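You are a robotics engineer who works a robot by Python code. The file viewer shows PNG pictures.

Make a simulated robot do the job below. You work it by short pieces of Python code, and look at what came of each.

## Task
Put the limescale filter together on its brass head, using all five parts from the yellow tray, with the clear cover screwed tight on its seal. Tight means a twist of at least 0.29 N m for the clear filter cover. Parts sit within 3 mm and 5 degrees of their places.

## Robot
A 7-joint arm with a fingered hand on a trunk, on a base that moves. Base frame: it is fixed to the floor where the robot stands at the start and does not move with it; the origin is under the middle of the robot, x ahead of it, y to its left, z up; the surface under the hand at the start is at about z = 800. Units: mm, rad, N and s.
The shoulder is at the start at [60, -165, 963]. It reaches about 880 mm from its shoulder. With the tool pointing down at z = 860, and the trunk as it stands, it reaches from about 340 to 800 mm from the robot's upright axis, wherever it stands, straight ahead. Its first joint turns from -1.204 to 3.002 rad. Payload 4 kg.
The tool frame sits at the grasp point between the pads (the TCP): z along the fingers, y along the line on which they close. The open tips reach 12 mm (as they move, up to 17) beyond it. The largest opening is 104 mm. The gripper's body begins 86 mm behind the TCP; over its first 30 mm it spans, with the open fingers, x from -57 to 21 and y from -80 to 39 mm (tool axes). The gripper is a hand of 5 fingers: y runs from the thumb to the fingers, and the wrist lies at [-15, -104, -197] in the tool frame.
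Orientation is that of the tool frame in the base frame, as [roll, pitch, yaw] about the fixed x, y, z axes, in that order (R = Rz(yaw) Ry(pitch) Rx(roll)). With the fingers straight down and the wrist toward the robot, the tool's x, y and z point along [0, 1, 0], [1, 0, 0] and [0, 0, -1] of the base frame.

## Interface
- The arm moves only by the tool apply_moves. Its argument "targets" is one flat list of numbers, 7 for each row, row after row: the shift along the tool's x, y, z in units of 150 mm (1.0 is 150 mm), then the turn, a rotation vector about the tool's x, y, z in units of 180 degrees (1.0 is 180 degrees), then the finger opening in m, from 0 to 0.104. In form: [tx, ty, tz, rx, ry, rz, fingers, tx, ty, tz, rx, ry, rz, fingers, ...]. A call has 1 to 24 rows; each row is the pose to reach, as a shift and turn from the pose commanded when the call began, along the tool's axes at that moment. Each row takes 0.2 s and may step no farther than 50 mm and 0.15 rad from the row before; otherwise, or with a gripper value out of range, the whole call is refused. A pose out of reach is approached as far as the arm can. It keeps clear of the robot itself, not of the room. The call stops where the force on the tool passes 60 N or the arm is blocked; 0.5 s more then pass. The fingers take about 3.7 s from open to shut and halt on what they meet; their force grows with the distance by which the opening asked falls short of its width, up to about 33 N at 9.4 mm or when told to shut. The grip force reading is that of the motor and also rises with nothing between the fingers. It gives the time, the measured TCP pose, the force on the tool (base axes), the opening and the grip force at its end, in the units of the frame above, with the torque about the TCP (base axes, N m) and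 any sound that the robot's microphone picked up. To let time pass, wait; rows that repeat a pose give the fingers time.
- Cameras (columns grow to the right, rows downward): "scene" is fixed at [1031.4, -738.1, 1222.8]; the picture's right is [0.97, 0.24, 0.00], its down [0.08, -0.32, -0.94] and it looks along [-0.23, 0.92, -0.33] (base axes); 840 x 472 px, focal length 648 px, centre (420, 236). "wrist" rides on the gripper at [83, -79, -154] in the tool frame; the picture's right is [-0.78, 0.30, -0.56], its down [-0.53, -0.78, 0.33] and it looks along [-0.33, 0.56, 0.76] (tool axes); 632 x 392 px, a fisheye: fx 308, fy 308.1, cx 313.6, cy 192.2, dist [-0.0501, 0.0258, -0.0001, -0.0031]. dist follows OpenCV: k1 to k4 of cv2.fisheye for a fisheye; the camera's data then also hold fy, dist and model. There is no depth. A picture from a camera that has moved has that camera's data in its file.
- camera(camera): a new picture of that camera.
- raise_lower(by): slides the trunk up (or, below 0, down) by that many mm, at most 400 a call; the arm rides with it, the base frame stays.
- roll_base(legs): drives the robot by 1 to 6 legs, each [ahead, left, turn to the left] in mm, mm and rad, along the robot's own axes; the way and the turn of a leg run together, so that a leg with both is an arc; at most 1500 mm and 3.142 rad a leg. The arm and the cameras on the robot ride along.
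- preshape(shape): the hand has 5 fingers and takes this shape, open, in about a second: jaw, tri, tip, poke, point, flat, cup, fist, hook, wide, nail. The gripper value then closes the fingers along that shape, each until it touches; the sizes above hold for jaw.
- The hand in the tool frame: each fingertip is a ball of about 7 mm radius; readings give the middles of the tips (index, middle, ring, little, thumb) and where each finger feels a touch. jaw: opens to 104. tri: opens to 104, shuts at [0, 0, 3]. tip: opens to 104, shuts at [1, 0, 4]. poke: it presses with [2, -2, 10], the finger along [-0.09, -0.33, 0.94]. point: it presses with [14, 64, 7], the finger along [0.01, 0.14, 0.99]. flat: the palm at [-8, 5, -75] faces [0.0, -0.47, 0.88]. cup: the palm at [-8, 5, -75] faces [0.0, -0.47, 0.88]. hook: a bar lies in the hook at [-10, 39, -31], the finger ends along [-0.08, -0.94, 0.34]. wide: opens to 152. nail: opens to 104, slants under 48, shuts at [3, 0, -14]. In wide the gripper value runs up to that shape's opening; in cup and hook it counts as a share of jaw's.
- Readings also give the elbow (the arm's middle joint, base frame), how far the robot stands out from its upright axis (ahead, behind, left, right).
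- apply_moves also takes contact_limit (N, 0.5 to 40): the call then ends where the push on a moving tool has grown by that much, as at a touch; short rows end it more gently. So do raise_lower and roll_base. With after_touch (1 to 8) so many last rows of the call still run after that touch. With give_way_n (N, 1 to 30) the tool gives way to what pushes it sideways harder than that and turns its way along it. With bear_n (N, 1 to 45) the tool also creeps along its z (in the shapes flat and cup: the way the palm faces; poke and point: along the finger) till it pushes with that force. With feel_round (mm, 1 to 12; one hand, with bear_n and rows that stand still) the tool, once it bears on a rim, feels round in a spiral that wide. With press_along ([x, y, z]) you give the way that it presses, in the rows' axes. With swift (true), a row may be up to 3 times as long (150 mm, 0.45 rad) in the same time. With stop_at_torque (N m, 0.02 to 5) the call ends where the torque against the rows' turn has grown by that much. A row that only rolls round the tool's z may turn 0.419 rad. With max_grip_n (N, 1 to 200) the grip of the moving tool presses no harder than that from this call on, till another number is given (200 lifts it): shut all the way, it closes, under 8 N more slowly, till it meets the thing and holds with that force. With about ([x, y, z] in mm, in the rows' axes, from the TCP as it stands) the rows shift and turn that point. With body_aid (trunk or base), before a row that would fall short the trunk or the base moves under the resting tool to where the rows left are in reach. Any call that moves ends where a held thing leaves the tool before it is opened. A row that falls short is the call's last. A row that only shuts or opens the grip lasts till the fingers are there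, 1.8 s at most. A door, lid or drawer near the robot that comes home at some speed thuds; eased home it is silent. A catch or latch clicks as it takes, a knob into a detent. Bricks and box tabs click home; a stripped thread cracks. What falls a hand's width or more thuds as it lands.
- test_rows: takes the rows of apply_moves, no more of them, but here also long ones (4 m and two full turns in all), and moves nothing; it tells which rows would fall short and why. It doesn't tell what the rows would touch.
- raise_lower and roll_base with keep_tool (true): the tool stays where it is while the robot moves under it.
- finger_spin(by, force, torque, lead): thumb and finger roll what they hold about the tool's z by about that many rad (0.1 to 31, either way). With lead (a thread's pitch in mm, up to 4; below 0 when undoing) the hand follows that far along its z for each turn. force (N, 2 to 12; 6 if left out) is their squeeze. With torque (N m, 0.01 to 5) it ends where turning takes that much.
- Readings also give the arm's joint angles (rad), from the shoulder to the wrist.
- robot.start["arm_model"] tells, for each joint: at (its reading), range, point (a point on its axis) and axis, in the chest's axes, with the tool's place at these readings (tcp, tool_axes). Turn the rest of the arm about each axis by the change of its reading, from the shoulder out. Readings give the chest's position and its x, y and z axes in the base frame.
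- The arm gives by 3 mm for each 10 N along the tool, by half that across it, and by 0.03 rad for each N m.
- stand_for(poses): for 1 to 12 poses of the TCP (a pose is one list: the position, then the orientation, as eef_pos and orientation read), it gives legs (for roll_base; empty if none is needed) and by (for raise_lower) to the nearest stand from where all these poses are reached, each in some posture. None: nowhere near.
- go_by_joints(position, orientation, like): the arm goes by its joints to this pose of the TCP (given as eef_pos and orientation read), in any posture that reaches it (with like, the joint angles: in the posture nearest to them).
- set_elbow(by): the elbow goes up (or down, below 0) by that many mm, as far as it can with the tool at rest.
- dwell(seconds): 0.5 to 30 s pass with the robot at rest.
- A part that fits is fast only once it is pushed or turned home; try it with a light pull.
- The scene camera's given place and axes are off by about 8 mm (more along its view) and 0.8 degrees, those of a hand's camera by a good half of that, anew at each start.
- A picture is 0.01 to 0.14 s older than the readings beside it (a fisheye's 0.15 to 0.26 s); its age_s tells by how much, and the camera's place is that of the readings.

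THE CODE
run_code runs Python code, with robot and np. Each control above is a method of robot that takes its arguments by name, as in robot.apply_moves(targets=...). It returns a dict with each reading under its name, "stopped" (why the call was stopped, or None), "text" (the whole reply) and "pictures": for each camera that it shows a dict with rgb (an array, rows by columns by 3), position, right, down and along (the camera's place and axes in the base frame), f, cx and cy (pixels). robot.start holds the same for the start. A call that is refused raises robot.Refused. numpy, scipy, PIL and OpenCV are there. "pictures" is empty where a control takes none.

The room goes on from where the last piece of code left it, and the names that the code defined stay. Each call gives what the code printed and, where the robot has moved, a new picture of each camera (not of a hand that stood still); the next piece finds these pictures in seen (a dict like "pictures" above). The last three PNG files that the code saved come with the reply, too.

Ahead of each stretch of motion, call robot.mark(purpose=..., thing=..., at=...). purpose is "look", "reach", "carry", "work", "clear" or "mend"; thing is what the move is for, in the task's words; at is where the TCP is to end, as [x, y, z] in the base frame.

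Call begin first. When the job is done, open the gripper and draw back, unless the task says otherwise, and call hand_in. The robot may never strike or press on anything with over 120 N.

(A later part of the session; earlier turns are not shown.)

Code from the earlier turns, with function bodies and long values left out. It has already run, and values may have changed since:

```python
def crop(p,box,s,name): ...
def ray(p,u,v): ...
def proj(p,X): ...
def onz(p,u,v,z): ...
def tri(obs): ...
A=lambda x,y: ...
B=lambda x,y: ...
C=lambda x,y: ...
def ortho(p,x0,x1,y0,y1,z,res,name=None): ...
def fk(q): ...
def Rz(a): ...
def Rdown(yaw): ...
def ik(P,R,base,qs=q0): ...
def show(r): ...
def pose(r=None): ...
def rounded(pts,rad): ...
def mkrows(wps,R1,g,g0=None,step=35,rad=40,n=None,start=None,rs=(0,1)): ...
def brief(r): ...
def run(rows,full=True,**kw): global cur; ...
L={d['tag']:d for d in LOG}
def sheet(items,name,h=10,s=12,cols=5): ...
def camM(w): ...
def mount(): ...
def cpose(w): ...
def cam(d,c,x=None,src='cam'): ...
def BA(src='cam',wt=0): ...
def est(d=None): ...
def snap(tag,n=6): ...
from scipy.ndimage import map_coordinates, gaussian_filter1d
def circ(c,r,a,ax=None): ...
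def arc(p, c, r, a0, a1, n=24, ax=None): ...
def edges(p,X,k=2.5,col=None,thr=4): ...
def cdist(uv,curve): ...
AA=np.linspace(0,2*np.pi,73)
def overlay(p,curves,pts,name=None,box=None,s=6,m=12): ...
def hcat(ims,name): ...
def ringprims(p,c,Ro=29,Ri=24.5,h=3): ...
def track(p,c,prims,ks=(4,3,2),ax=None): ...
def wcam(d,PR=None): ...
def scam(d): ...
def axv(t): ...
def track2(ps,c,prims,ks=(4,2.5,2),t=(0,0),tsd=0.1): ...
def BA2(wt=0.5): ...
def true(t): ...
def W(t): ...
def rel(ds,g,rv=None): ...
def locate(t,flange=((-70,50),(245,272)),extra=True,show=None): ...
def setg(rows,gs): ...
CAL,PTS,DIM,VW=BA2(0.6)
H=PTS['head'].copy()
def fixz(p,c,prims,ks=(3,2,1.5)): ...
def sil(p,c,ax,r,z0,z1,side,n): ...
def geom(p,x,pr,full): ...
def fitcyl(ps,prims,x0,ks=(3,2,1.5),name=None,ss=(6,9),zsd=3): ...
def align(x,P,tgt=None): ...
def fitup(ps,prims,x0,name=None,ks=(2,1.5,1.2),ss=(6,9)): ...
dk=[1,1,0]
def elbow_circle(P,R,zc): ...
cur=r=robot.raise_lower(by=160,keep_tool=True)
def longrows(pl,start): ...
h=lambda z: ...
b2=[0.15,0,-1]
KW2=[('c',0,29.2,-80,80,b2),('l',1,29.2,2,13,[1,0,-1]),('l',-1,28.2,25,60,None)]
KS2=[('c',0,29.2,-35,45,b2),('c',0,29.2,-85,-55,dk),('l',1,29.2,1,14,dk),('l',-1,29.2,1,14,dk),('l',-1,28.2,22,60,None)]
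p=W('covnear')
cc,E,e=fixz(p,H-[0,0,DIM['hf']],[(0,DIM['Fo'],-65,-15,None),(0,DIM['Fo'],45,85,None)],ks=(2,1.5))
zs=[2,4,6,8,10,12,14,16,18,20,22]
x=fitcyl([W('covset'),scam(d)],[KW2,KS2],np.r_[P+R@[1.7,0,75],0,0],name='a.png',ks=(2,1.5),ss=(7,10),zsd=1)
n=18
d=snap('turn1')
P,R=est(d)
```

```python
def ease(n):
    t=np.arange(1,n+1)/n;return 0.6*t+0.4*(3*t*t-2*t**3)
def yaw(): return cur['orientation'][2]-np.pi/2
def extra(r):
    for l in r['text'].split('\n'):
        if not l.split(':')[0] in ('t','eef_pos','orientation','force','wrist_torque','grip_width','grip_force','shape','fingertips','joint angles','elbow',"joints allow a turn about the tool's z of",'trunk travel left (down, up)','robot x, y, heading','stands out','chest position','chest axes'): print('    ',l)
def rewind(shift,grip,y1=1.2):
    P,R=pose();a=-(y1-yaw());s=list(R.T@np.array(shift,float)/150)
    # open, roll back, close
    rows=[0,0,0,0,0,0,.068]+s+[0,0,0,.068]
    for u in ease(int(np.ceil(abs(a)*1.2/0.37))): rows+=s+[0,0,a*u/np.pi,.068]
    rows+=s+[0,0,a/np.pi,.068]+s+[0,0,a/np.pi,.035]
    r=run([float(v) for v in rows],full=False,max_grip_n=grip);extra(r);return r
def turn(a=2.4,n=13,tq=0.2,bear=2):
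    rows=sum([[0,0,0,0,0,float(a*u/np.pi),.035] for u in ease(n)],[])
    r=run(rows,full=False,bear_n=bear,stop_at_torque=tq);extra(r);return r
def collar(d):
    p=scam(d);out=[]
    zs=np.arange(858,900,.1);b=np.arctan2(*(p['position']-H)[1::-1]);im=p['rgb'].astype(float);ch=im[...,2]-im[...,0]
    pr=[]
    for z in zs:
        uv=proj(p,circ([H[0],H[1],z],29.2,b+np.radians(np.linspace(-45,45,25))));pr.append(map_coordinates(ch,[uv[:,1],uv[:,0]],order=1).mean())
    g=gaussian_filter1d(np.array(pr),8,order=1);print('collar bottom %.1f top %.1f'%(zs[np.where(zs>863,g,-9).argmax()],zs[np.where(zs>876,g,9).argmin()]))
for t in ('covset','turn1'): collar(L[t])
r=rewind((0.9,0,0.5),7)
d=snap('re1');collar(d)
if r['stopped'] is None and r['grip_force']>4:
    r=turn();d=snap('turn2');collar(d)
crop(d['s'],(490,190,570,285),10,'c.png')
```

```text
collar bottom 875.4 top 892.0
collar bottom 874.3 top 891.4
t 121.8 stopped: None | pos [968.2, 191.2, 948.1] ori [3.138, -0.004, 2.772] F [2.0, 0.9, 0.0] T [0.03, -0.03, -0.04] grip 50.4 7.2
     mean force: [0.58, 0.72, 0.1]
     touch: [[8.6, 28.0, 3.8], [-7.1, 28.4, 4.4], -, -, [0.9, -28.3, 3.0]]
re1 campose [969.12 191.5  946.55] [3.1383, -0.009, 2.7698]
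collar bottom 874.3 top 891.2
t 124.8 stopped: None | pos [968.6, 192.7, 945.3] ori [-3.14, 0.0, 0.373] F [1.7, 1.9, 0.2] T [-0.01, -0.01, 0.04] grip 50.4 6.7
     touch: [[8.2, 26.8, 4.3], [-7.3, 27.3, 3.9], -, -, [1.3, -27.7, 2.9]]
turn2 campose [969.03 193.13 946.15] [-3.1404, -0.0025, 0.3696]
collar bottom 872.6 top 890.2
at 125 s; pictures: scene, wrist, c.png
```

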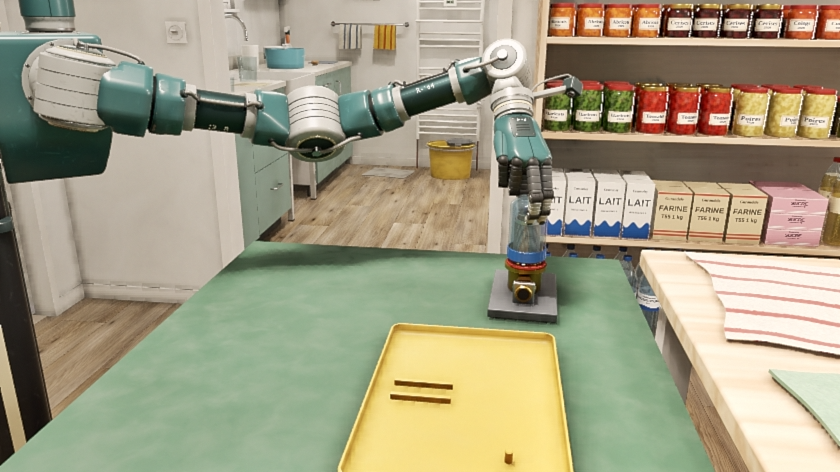

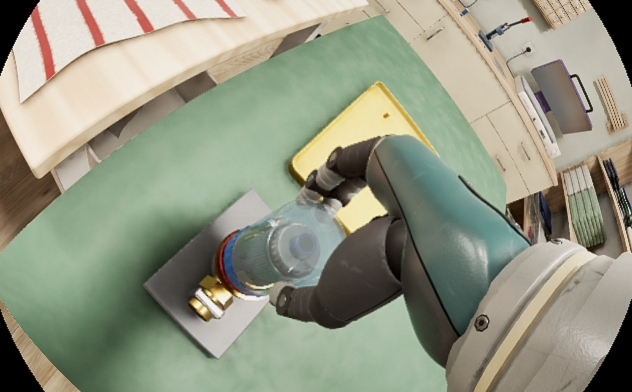

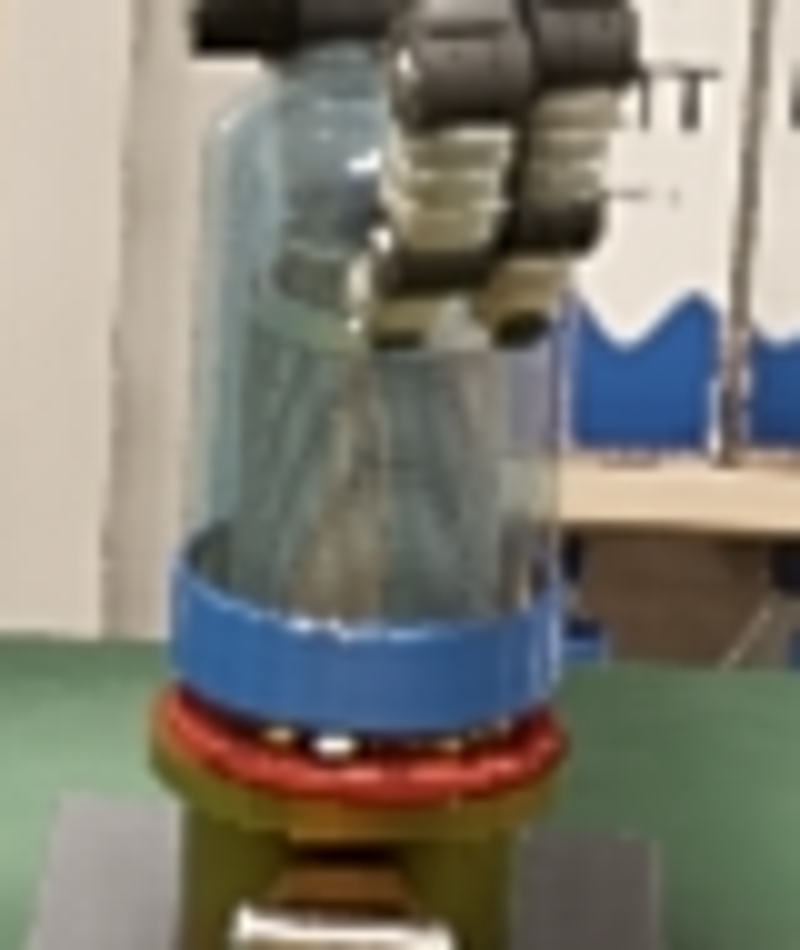

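```python
zb=872.8
for k in range(3,6):
    P,R=est(d)
    r=rewind((0.4*(k==3),0.4*(k==3),float(np.clip(zb+75.5-P[2],-1,4))),7)
    if r['stopped'] is not None or r['grip_force']<4: break
    r=turn();d=snap('turn%d'%k);collar(d);zb-=1.25
    if r['stopped'] is not None: break
crop(d['s'],(490,190,570,285),10,'c.png')
crop(d['w'],(200,180,370,330),6,'b.png')
```

```text
t 129.4 stopped: None | pos [968.2, 192.6, 949.7] ori [3.141, -0.005, 2.767] F [-0.6, 0.5, 0.1] T [0.01, 0.02, 0.05] grip 50.3 6.7
     mean force: [-0.15, 0.54, 0.12]
     touch: [[6.1, 28.2, 4.2], [-7.5, 28.7, 4.0], -, -, [1.2, -27.6, 3.4]]
t 132.4 stopped: None | pos [969.4, 193.4, 946.4] ori [-3.139, 0.005, 0.368] F [3.5, 1.1, 1.8] T [0.04, 0.02, 0.07] grip 50.2 7.4
     touch: [[7.0, 26.4, 4.3], [-6.8, 26.7, 3.6], -, -, [1.3, -28.3, 2.6]]
turn3 campose [969.07 193.27 946.57] [-3.1391, 0.0037, 0.3657]
collar bottom 871.4 top 889.2
t 137.8 stopped: None | pos [968.5, 192.9, 945.4] ori [3.139, -0.006, 2.772] F [0.8, 2.5, -0.1] T [0.01, -0.01, -0.03] grip 50.2 6.9
     mean force: [0.82, 0.99, 0.03]
     touch: [[7.0, 27.8, 3.9], [-7.3, 27.8, 3.7], -, -, [0.0, -27.4, 3.5]]
t 140.9 stopped: None | pos [969.5, 192.3, 945.7] ori [-3.14, 0.001, 0.373] F [3.1, 1.2, 1.2] T [-0.02, -0.01, 0.07] grip 50.0 6.9
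     touch: [[6.6, 26.3, 3.6], [-7.0, 25.8, 3.8], -, -, [0.0, -28.9, 3.0]]
turn4 campose [967.04 192.21 944.39] [-3.1392, 0.0004, 0.3724]
collar bottom 869.7 top 887.8
t 146.0 stopped: None | pos [968.9, 192.1, 945.7] ori [3.14, -0.007, 2.77] F [1.9, 0.7, 0.6] T [0.01, -0.01, 0.01] grip 50.7 7.4
     mean force: [0.45, 0.8, 0.09]
     touch: [[7.4, 27.2, 4.8], [-6.1, 29.7, 3.9], -, -, [0.0, -27.8, 3.0]]
t 149.0 stopped: None | pos [969.3, 192.7, 942.5] ori [3.141, 0.007, 0.367] F [1.8, 3.5, 0.9] T [0.01, 0.01, 0.04] grip 50.2 6.9
     touch: [[7.2, 26.6, 3.7], [-6.2, 26.8, 4.8], -, -, [0.2, -28.6, 3.6]]
turn5 campose [967.94 192.35 943.23] [3.1405, 0.0059, 0.3656]
collar bottom 868.9 top 886.7
at 149 s; pictures: scene, wrist, c.png, b.png
```

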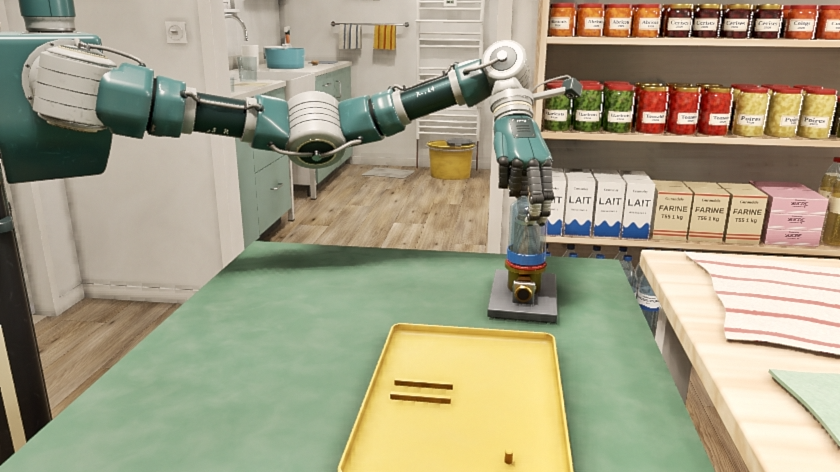

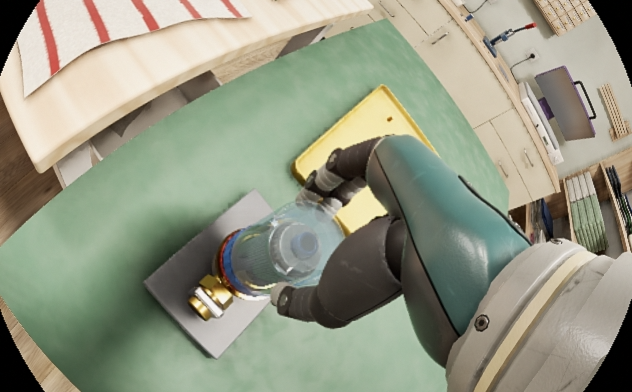

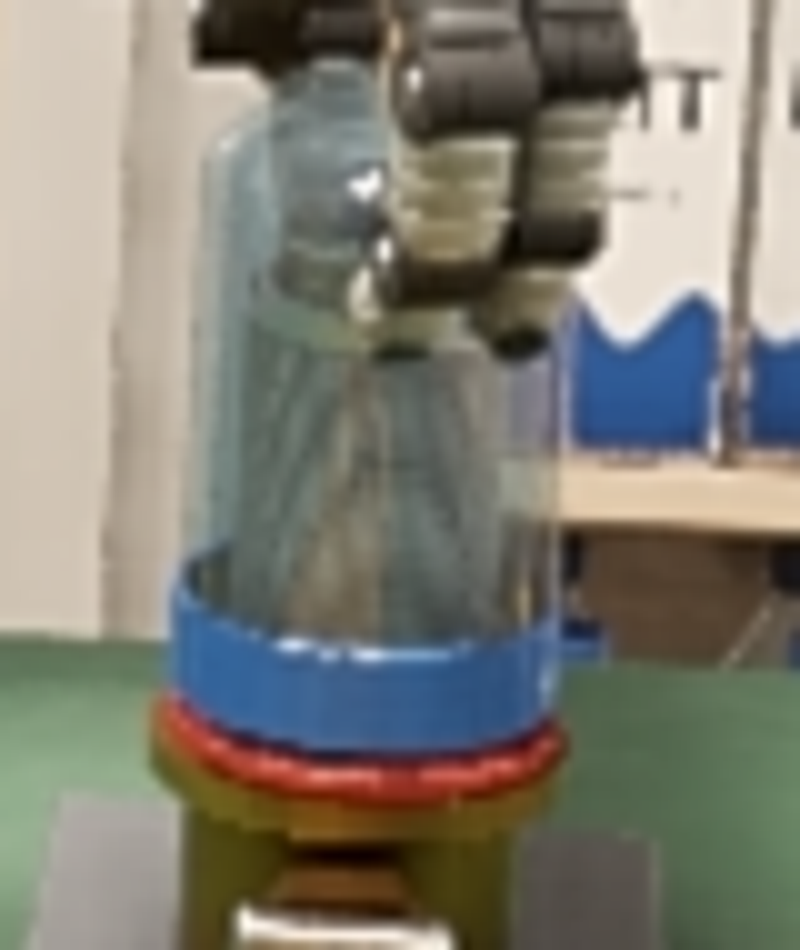

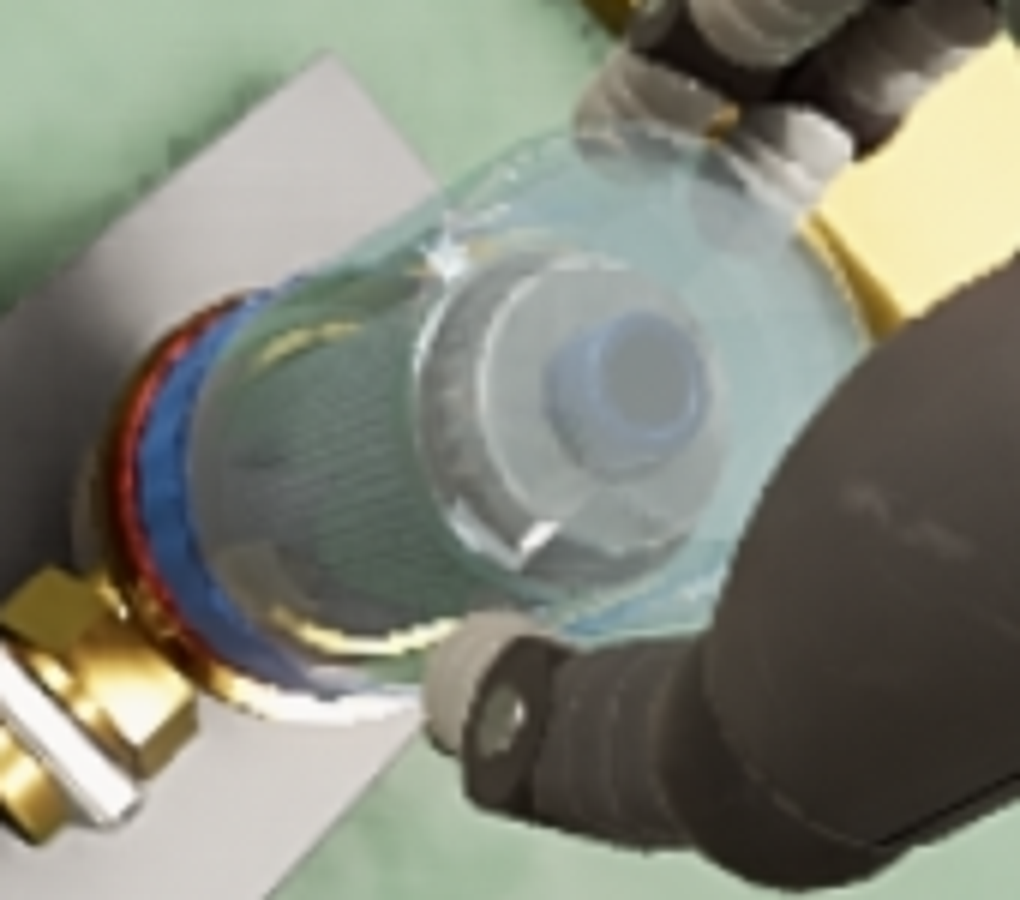

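```python
zb=868.9
for k in range(6,9):
    P,R=est(d)
    r=rewind((0.3*(k==6),0.3*(k==6),float(np.clip(zb+75.5-P[2],-1,4))),7)
    if r['stopped'] is not None or r['grip_force']<4: break
    r=turn(n=14 if k<8 else 17,tq=0.17);d=snap('turn%d'%k);collar(d);zb-=1.25
    if r['stopped'] is not None or 'stopped' in r['text'] or r['wrist_torque'][2]>0.13 or yaw()>-1.15: break
crop(d['s'],(490,190,570,285),10,'c.png')
crop(d['w'],(200,180,370,330),6,'b.png')
```

```text
t 153.5 stopped: None | pos [968.9, 192.6, 945.4] ori [3.14, -0.008, 2.778] F [0.1, 2.4, 0.3] T [0.05, -0.04, 0.03] grip 49.7 6.7
     mean force: [0.09, 0.76, 0.22]
     touch: [[7.3, 26.5, 3.9], [-8.4, 27.2, 4.2], -, -, [0.1, -27.7, 3.5]]
t 156.8 stopped: None | pos [969.4, 189.7, 943.2] ori [-3.139, 0.002, 0.37] F [1.3, 1.0, 2.3] T [-0.01, -0.01, 0.06] grip 49.5 6.9
     touch: [[6.5, 26.5, 3.6], [-7.1, 27.3, 3.7], -, -, [-0.5, -28.3, 2.5]]
turn6 campose [968.34 192.57 943.01] [-3.1382, 0.004, 0.3702]
collar bottom 868.3 top 885.8
t 161.4 stopped: None | pos [969.6, 192.1, 943.2] ori [3.14, -0.008, 2.777] F [-1.0, 1.0, -0.4] T [0.03, 0.01, -0.01] grip 50.6 6.8
     mean force: [-0.01, 0.56, 0.19]
     touch: [[6.4, 28.1, 4.0], [-8.3, 27.8, 3.5], -, -, [-0.3, -28.3, 3.1]]
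t 164.6 stopped: None | pos [969.0, 191.7, 941.2] ori [-3.132, 0.004, 0.376] F [-1.4, 1.9, 1.5] T [0.01, 0.0, 0.04] grip 50.4 6.4
     touch: [[7.8, 25.8, 3.7], [-7.9, 26.2, 4.0], -, -, [0.5, -28.1, 2.8]]
turn7 campose [968.86 192.56 941.45] [-3.1347, 0.004, 0.3743]
collar bottom 867.8 top 884.6
t 169.1 stopped: None | pos [968.9, 192.2, 941.4] ori [3.135, -0.011, 2.771] F [0.0, 1.9, -0.2] T [0.0, -0.02, 0.02] grip 50.4 7.4
     mean force: [0.55, 0.51, -0.02]
     touch: [[6.8, 26.9, 4.5], [-8.2, 26.2, 4.4], -, -, [-1.3, -27.7, 2.8]]
t 172.9 stopped: None | pos [968.4, 191.8, 939.8] ori [-3.14, 0.003, 0.373] F [0.7, 1.4, 1.7] T [0.0, 0.01, 0.19] grip 49.4 6.9
     touch: [[8.3, 26.5, 3.9], [-8.3, 27.3, 4.1], -, -, [-2.3, -29.3, 3.5]]
turn8 campose [969.58 192.94 939.26] [-3.1396, 0.0043, 0.3741]
collar bottom 867.3 top 883.3
at 173 s; pictures: scene, wrist, c.png, b.png
```

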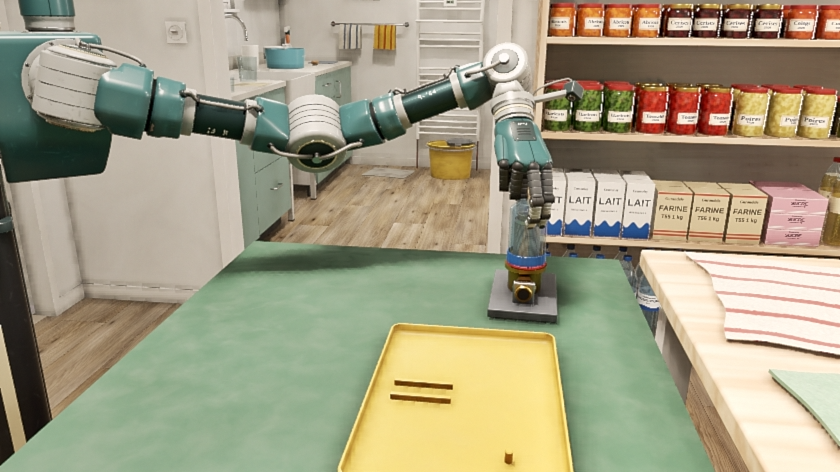

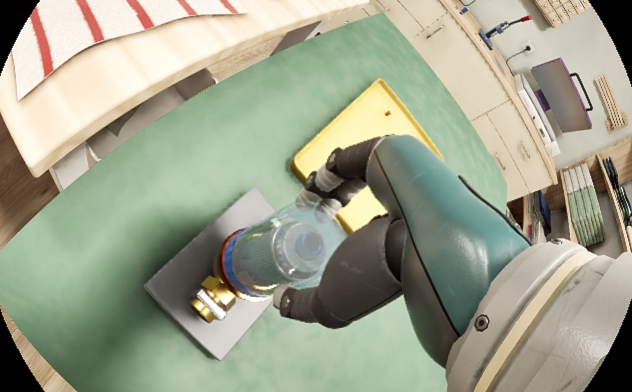

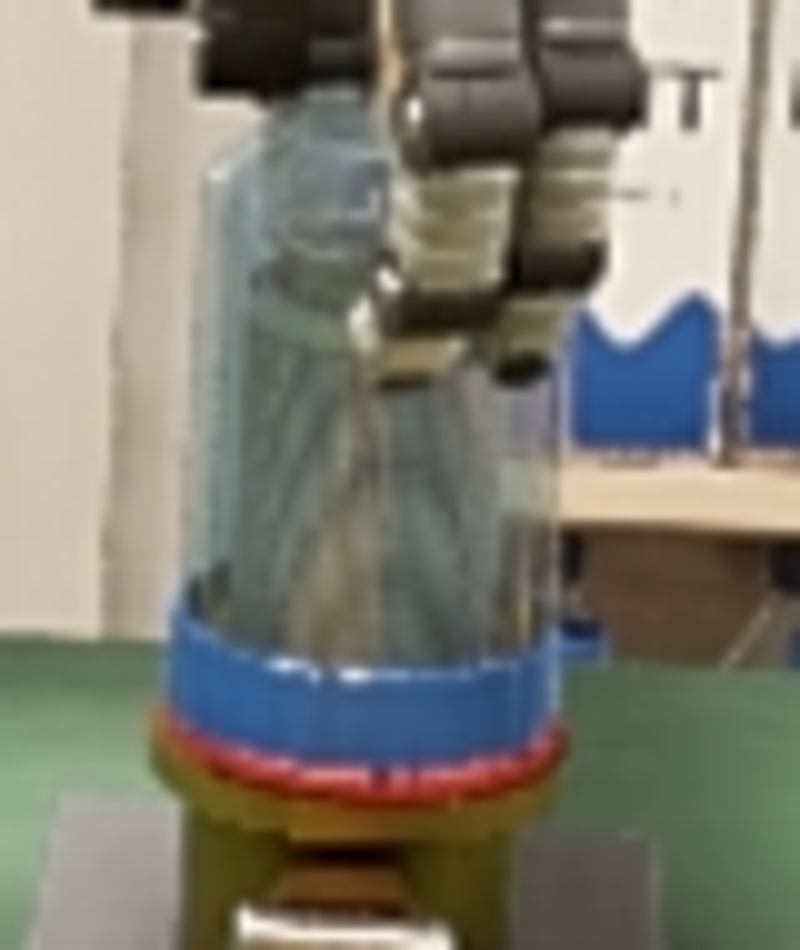

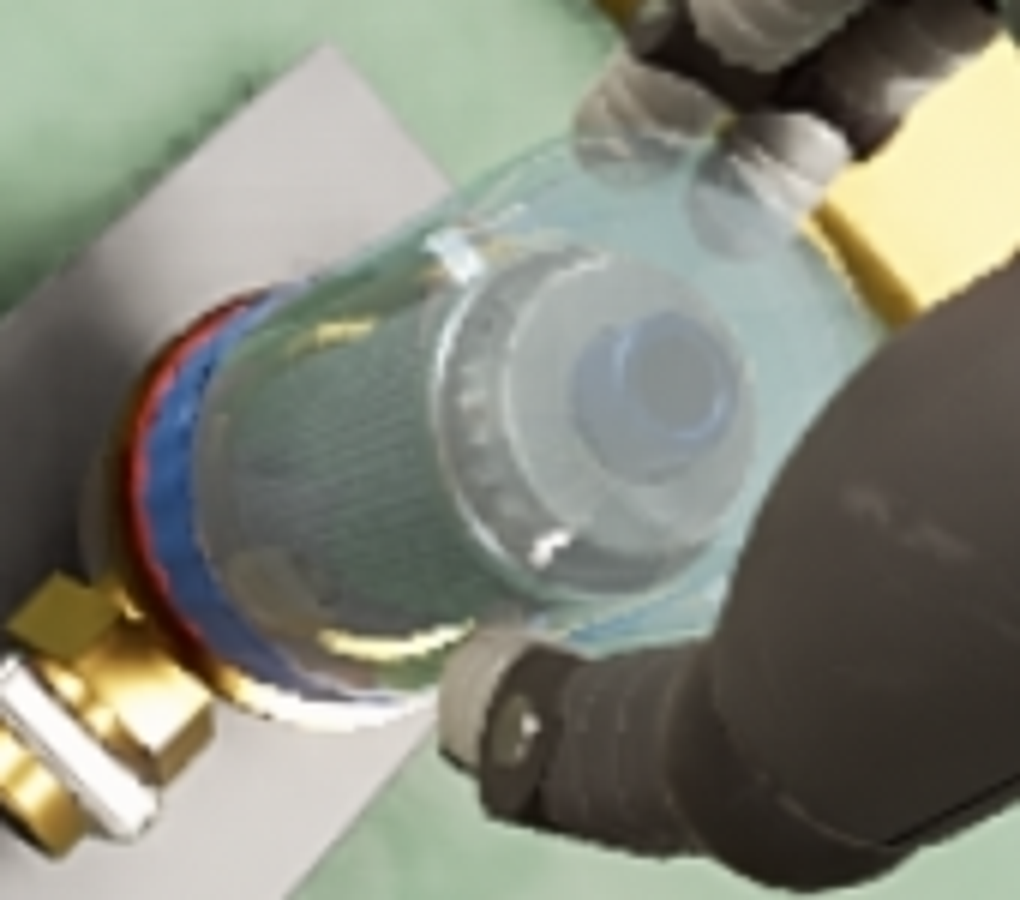

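```python
r=rewind((0,0,0.5),22,y1=0.7)
rows=sum([[0,0,0,0,0,float(0.055*(i+1)/np.pi),.035] for i in range(24)],[])
r=run(rows,bear_n=2,stop_at_torque=0.36);print(yaw())
d=snap('tight');collar(d)
crop(d['s'],(490,190,570,285),10,'c.png')
crop(d['w'],(200,180,370,330),6,'b.png')
```

```text
t 177.3 stopped: None | pos [969.5, 191.5, 940.0] ori [3.141, -0.013, 2.269] F [1.8, 1.0, 1.2] T [-0.04, 0.01, 0.01] grip 45.7 22.3
     mean force: [0.54, 0.54, 0.16]
     touch: [[7.5, 27.3, 3.5], [-6.7, 26.4, 4.4], -, -, [-0.4, -27.8, 2.7]]
t: 179.3
eef_pos: [969.7, 191.7, 939.8]
orientation: [3.142, -0.008, 2.068]
force: [1.7, 2.6, 0.9]
wrist_torque: [0.03, 0.0, 0.39]
grip_width: 43.8
grip_force: 22.2
shape: tri
fingertips: [[9.7, 31.5, 4.4], [-8.5, 32.4, 4.8], [-25.7, -3.8, -65.8], [-37.8, -5.6, -70.0], [-1.6, -32.1, 3.2]]
touch: [[7.6, 28.1, 4.3], [-6.8, 27.1, 3.4], -, -, [-2.5, -27.8, 2.6]]
joint angles: [1.087, 0.19, 0.826, 1.326, -0.332, -1.637, -0.628]
elbow: [607.4, 189.7, 978.3]
joints allow a turn about the tool's z of: [1.92, -1.222]
trunk travel left (down, up): [-616.0, 294.0]
robot x, y, heading: [182.5, 97.8, 0.803]
stands out: [673.0, 240.0, 240.0, 569.0]
chest position: [189.1, 100.8, 1120.9]
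chest axes: [[0.6937, 0.7203, -0.0033], [-0.7203, 0.6937, 0.0029], [0.0044, 0.0004, 1.0]]
stopped in row 5: the torque grew by the amount asked; the commanded pose is now the measured one
0.4972036732051035
tight campose [968.54 191.7  940.92] [3.1416, -0.0099, 2.0672]
collar bottom 867.2 top 883.2
at 179 s; pictures: scene, wrist, c.png, b.png
```

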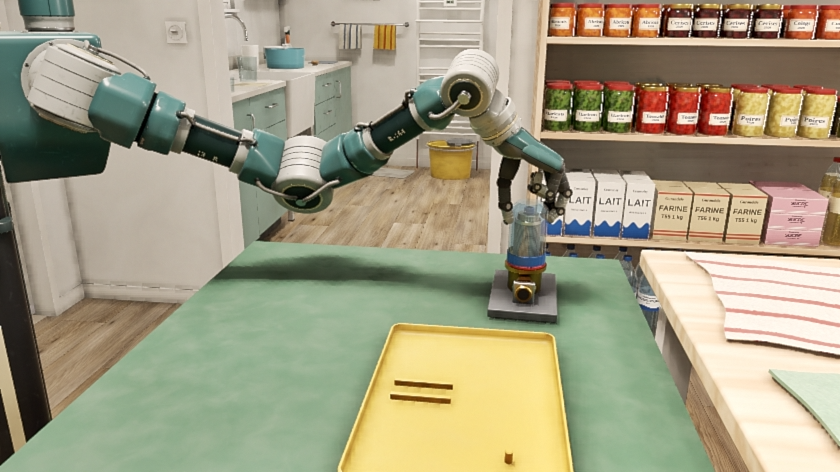

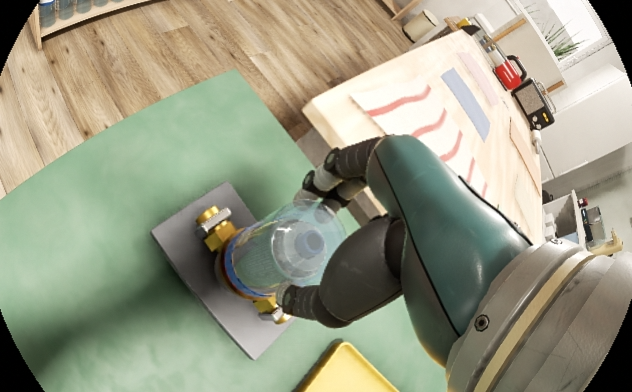

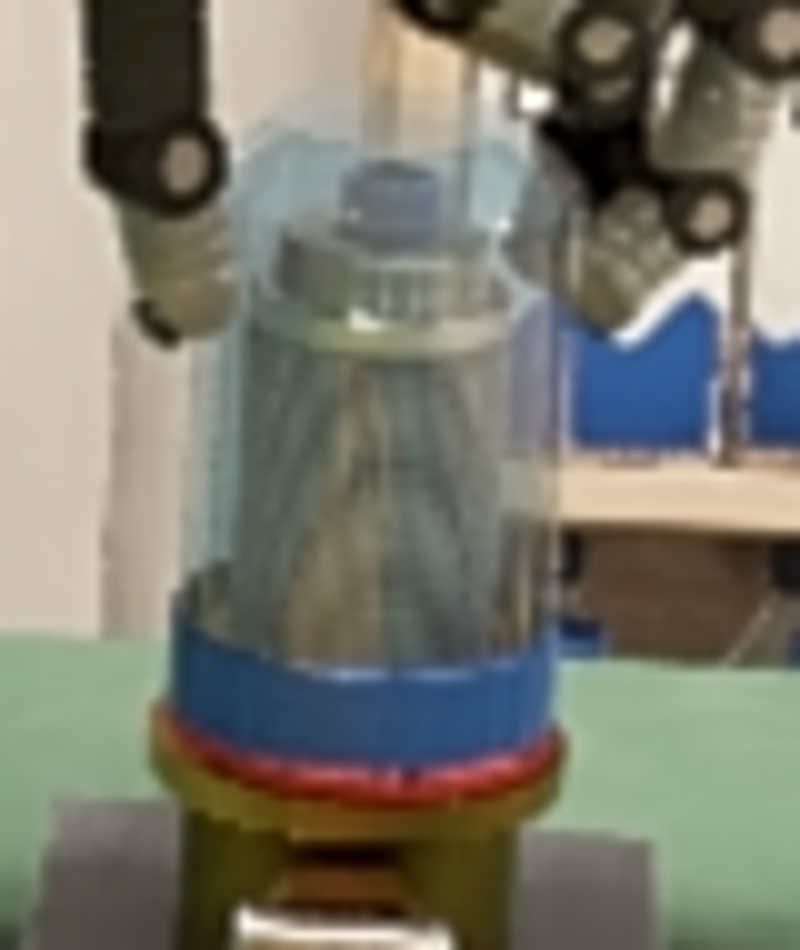

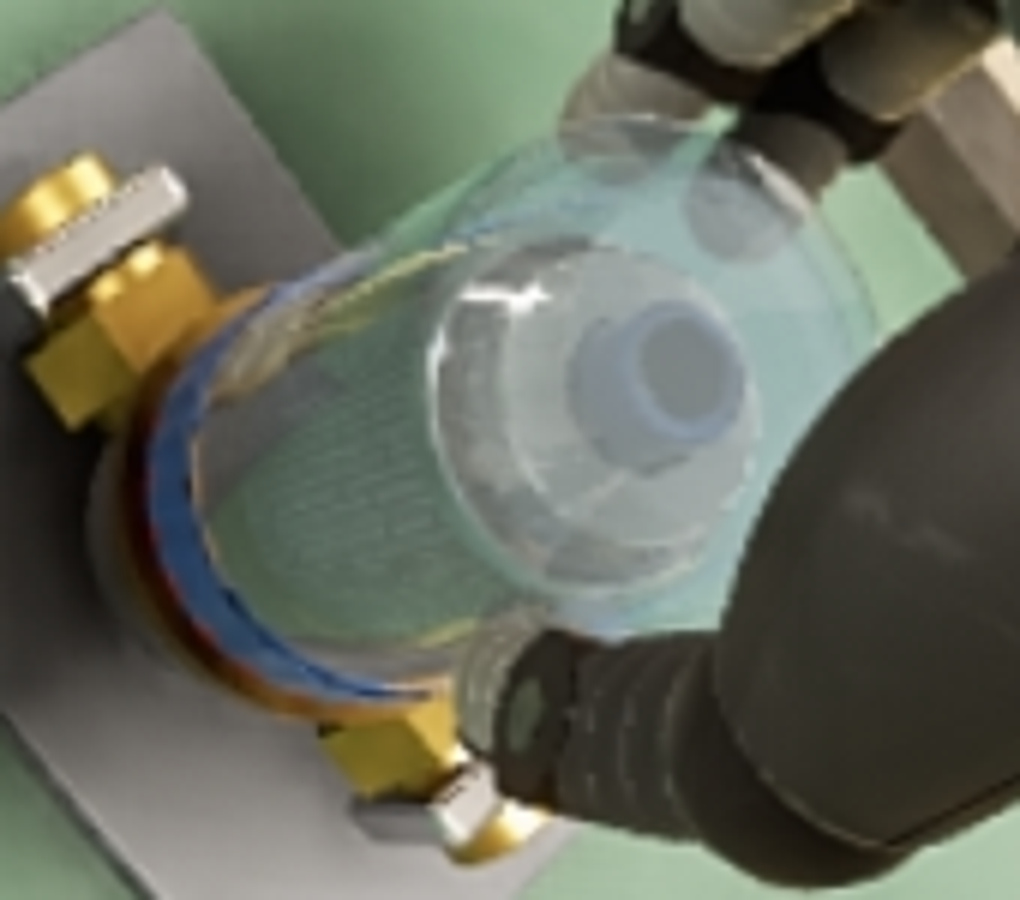

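```python
P,R=est(d)
robot.mark(purpose='clear',thing='clear filter cover',at=[900,150,1040])
rows=[0,0,0,0,0,0,.076]*2+mkrows([(P[0],P[1],1015),(900,150,1040)],None,76,start=(P,R),n=8,rad=25)
r=run(rows)
d=snap('end');collar(d)
s_=scam(d)
hcat([overlay(s_,[circ([H[0],H[1],z],r_,AA) for z,r_ in((950.5,7.2),(942.3,16),(933.7,19.7),(865.3,29.2))]+[np.array([PTS[k] for k in('pFL','pBL','pBR','pFR','pFL')])],[],box=(480,190,570,328),s=7),
      overlay(s_,[],[],box=(480,190,570,328),s=7)],'a.png')
p=wcam(d);uv=proj(p,[H[0],H[1],900])[0].astype(int)
crop(d['w'],(uv[0]-70,uv[1]-60,uv[0]+70,uv[1]+60),7,'b.png')
```

```text
t: 183.2
eef_pos: [901.0, 152.5, 1039.3]
orientation: [-3.141, -0.007, 2.055]
force: [0.2, 0.2, -0.6]
wrist_torque: [0.0, 0.01, 0.02]
grip_width: 76.8
grip_force: 0.0
shape: tri
fingertips: [[8.9, 45.2, 3.7], [-8.5, 45.5, 4.0], [-24.9, -7.6, -56.8], [-36.0, -9.1, -62.1], [0.1, -46.7, 3.0]]
joint angles: [1.173, 0.197, 0.749, 1.623, -0.405, -1.99, -0.691]
elbow: [617.4, 198.9, 1006.4]
joints allow a turn about the tool's z of: [2.443, -1.745]
trunk travel left (down, up): [-616.0, 294.0]
robot x, y, heading: [182.5, 97.8, 0.803]
stands out: [602.0, 240.0, 240.0, 547.0]
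chest position: [188.3, 99.9, 1120.4]
chest axes: [[0.6936, 0.7204, -0.0028], [-0.7204, 0.6936, 0.003], [0.0041, -0.0001, 1.0]]
end campose [ 899.76  151.76 1038.15] [-3.1412, -0.0105, 2.0562]
collar bottom 867.3 top 883.4
at 183 s; pictures: scene, wrist, a.png, b.png
```

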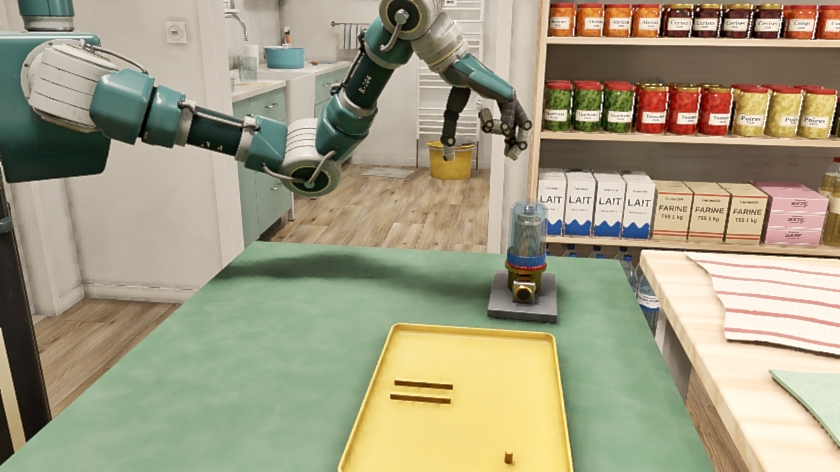

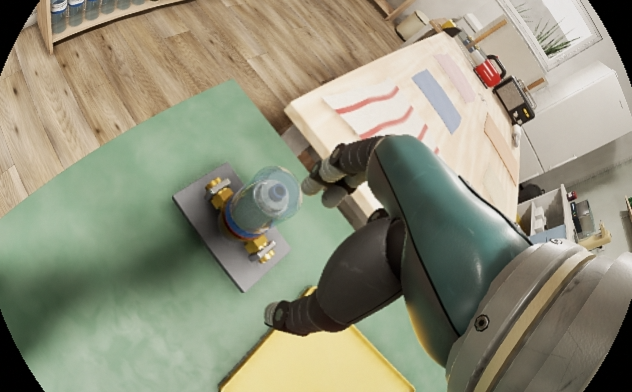

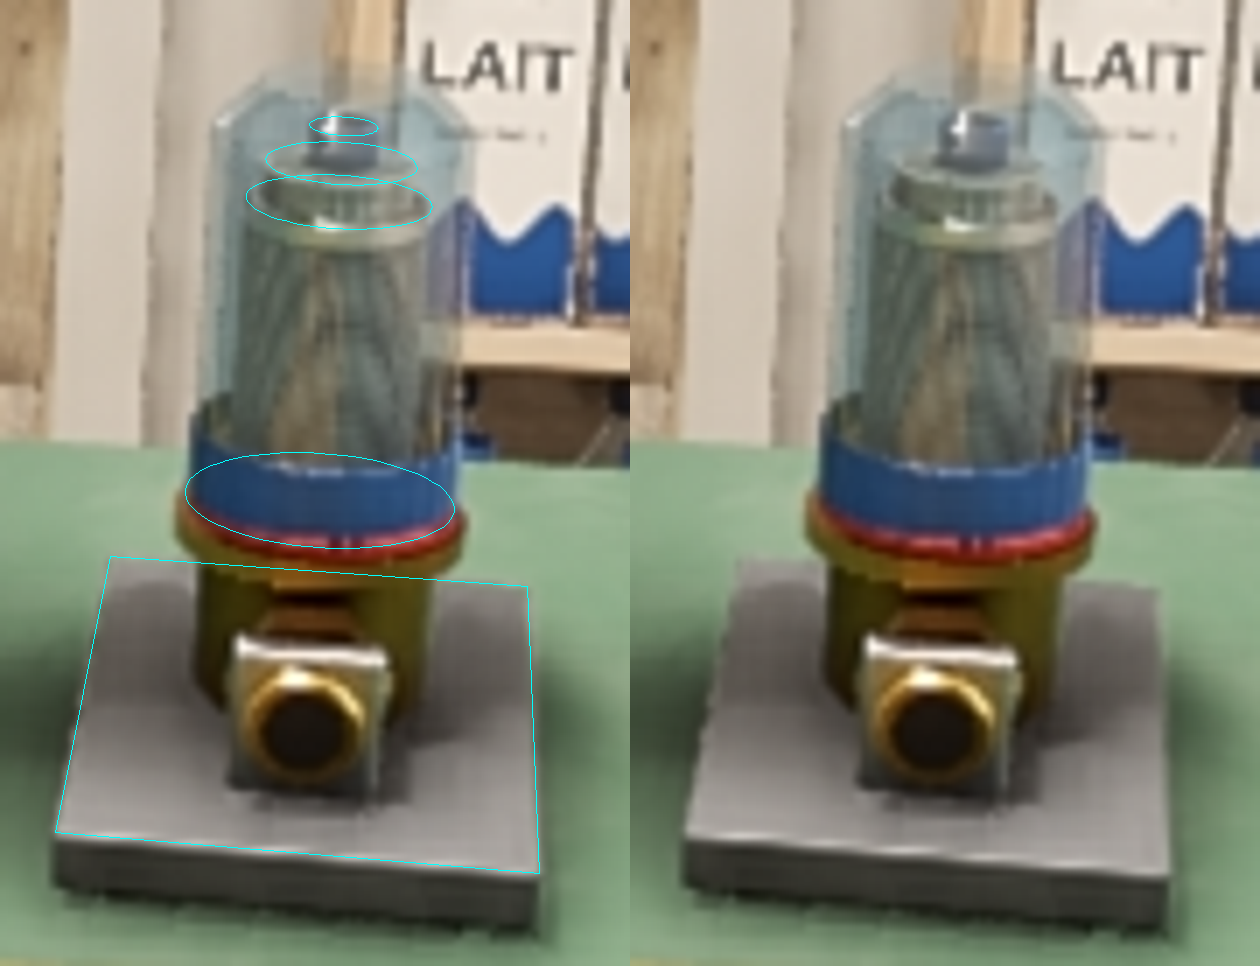

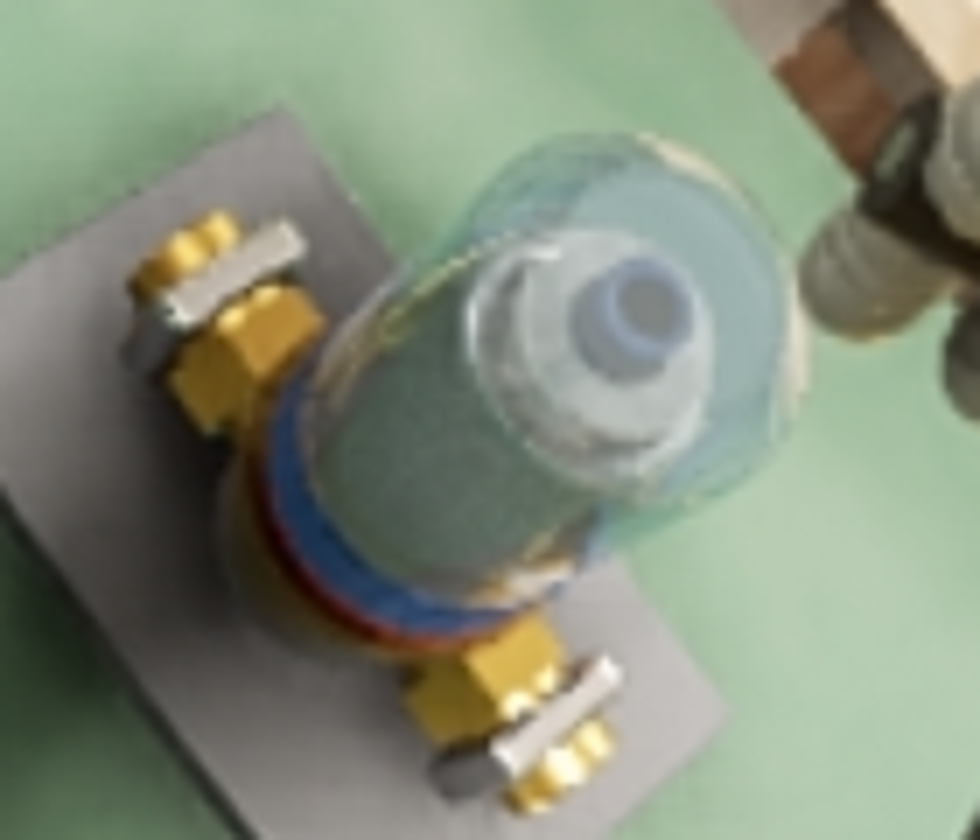

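Request:
hand_in()

```text
Handed in.
```

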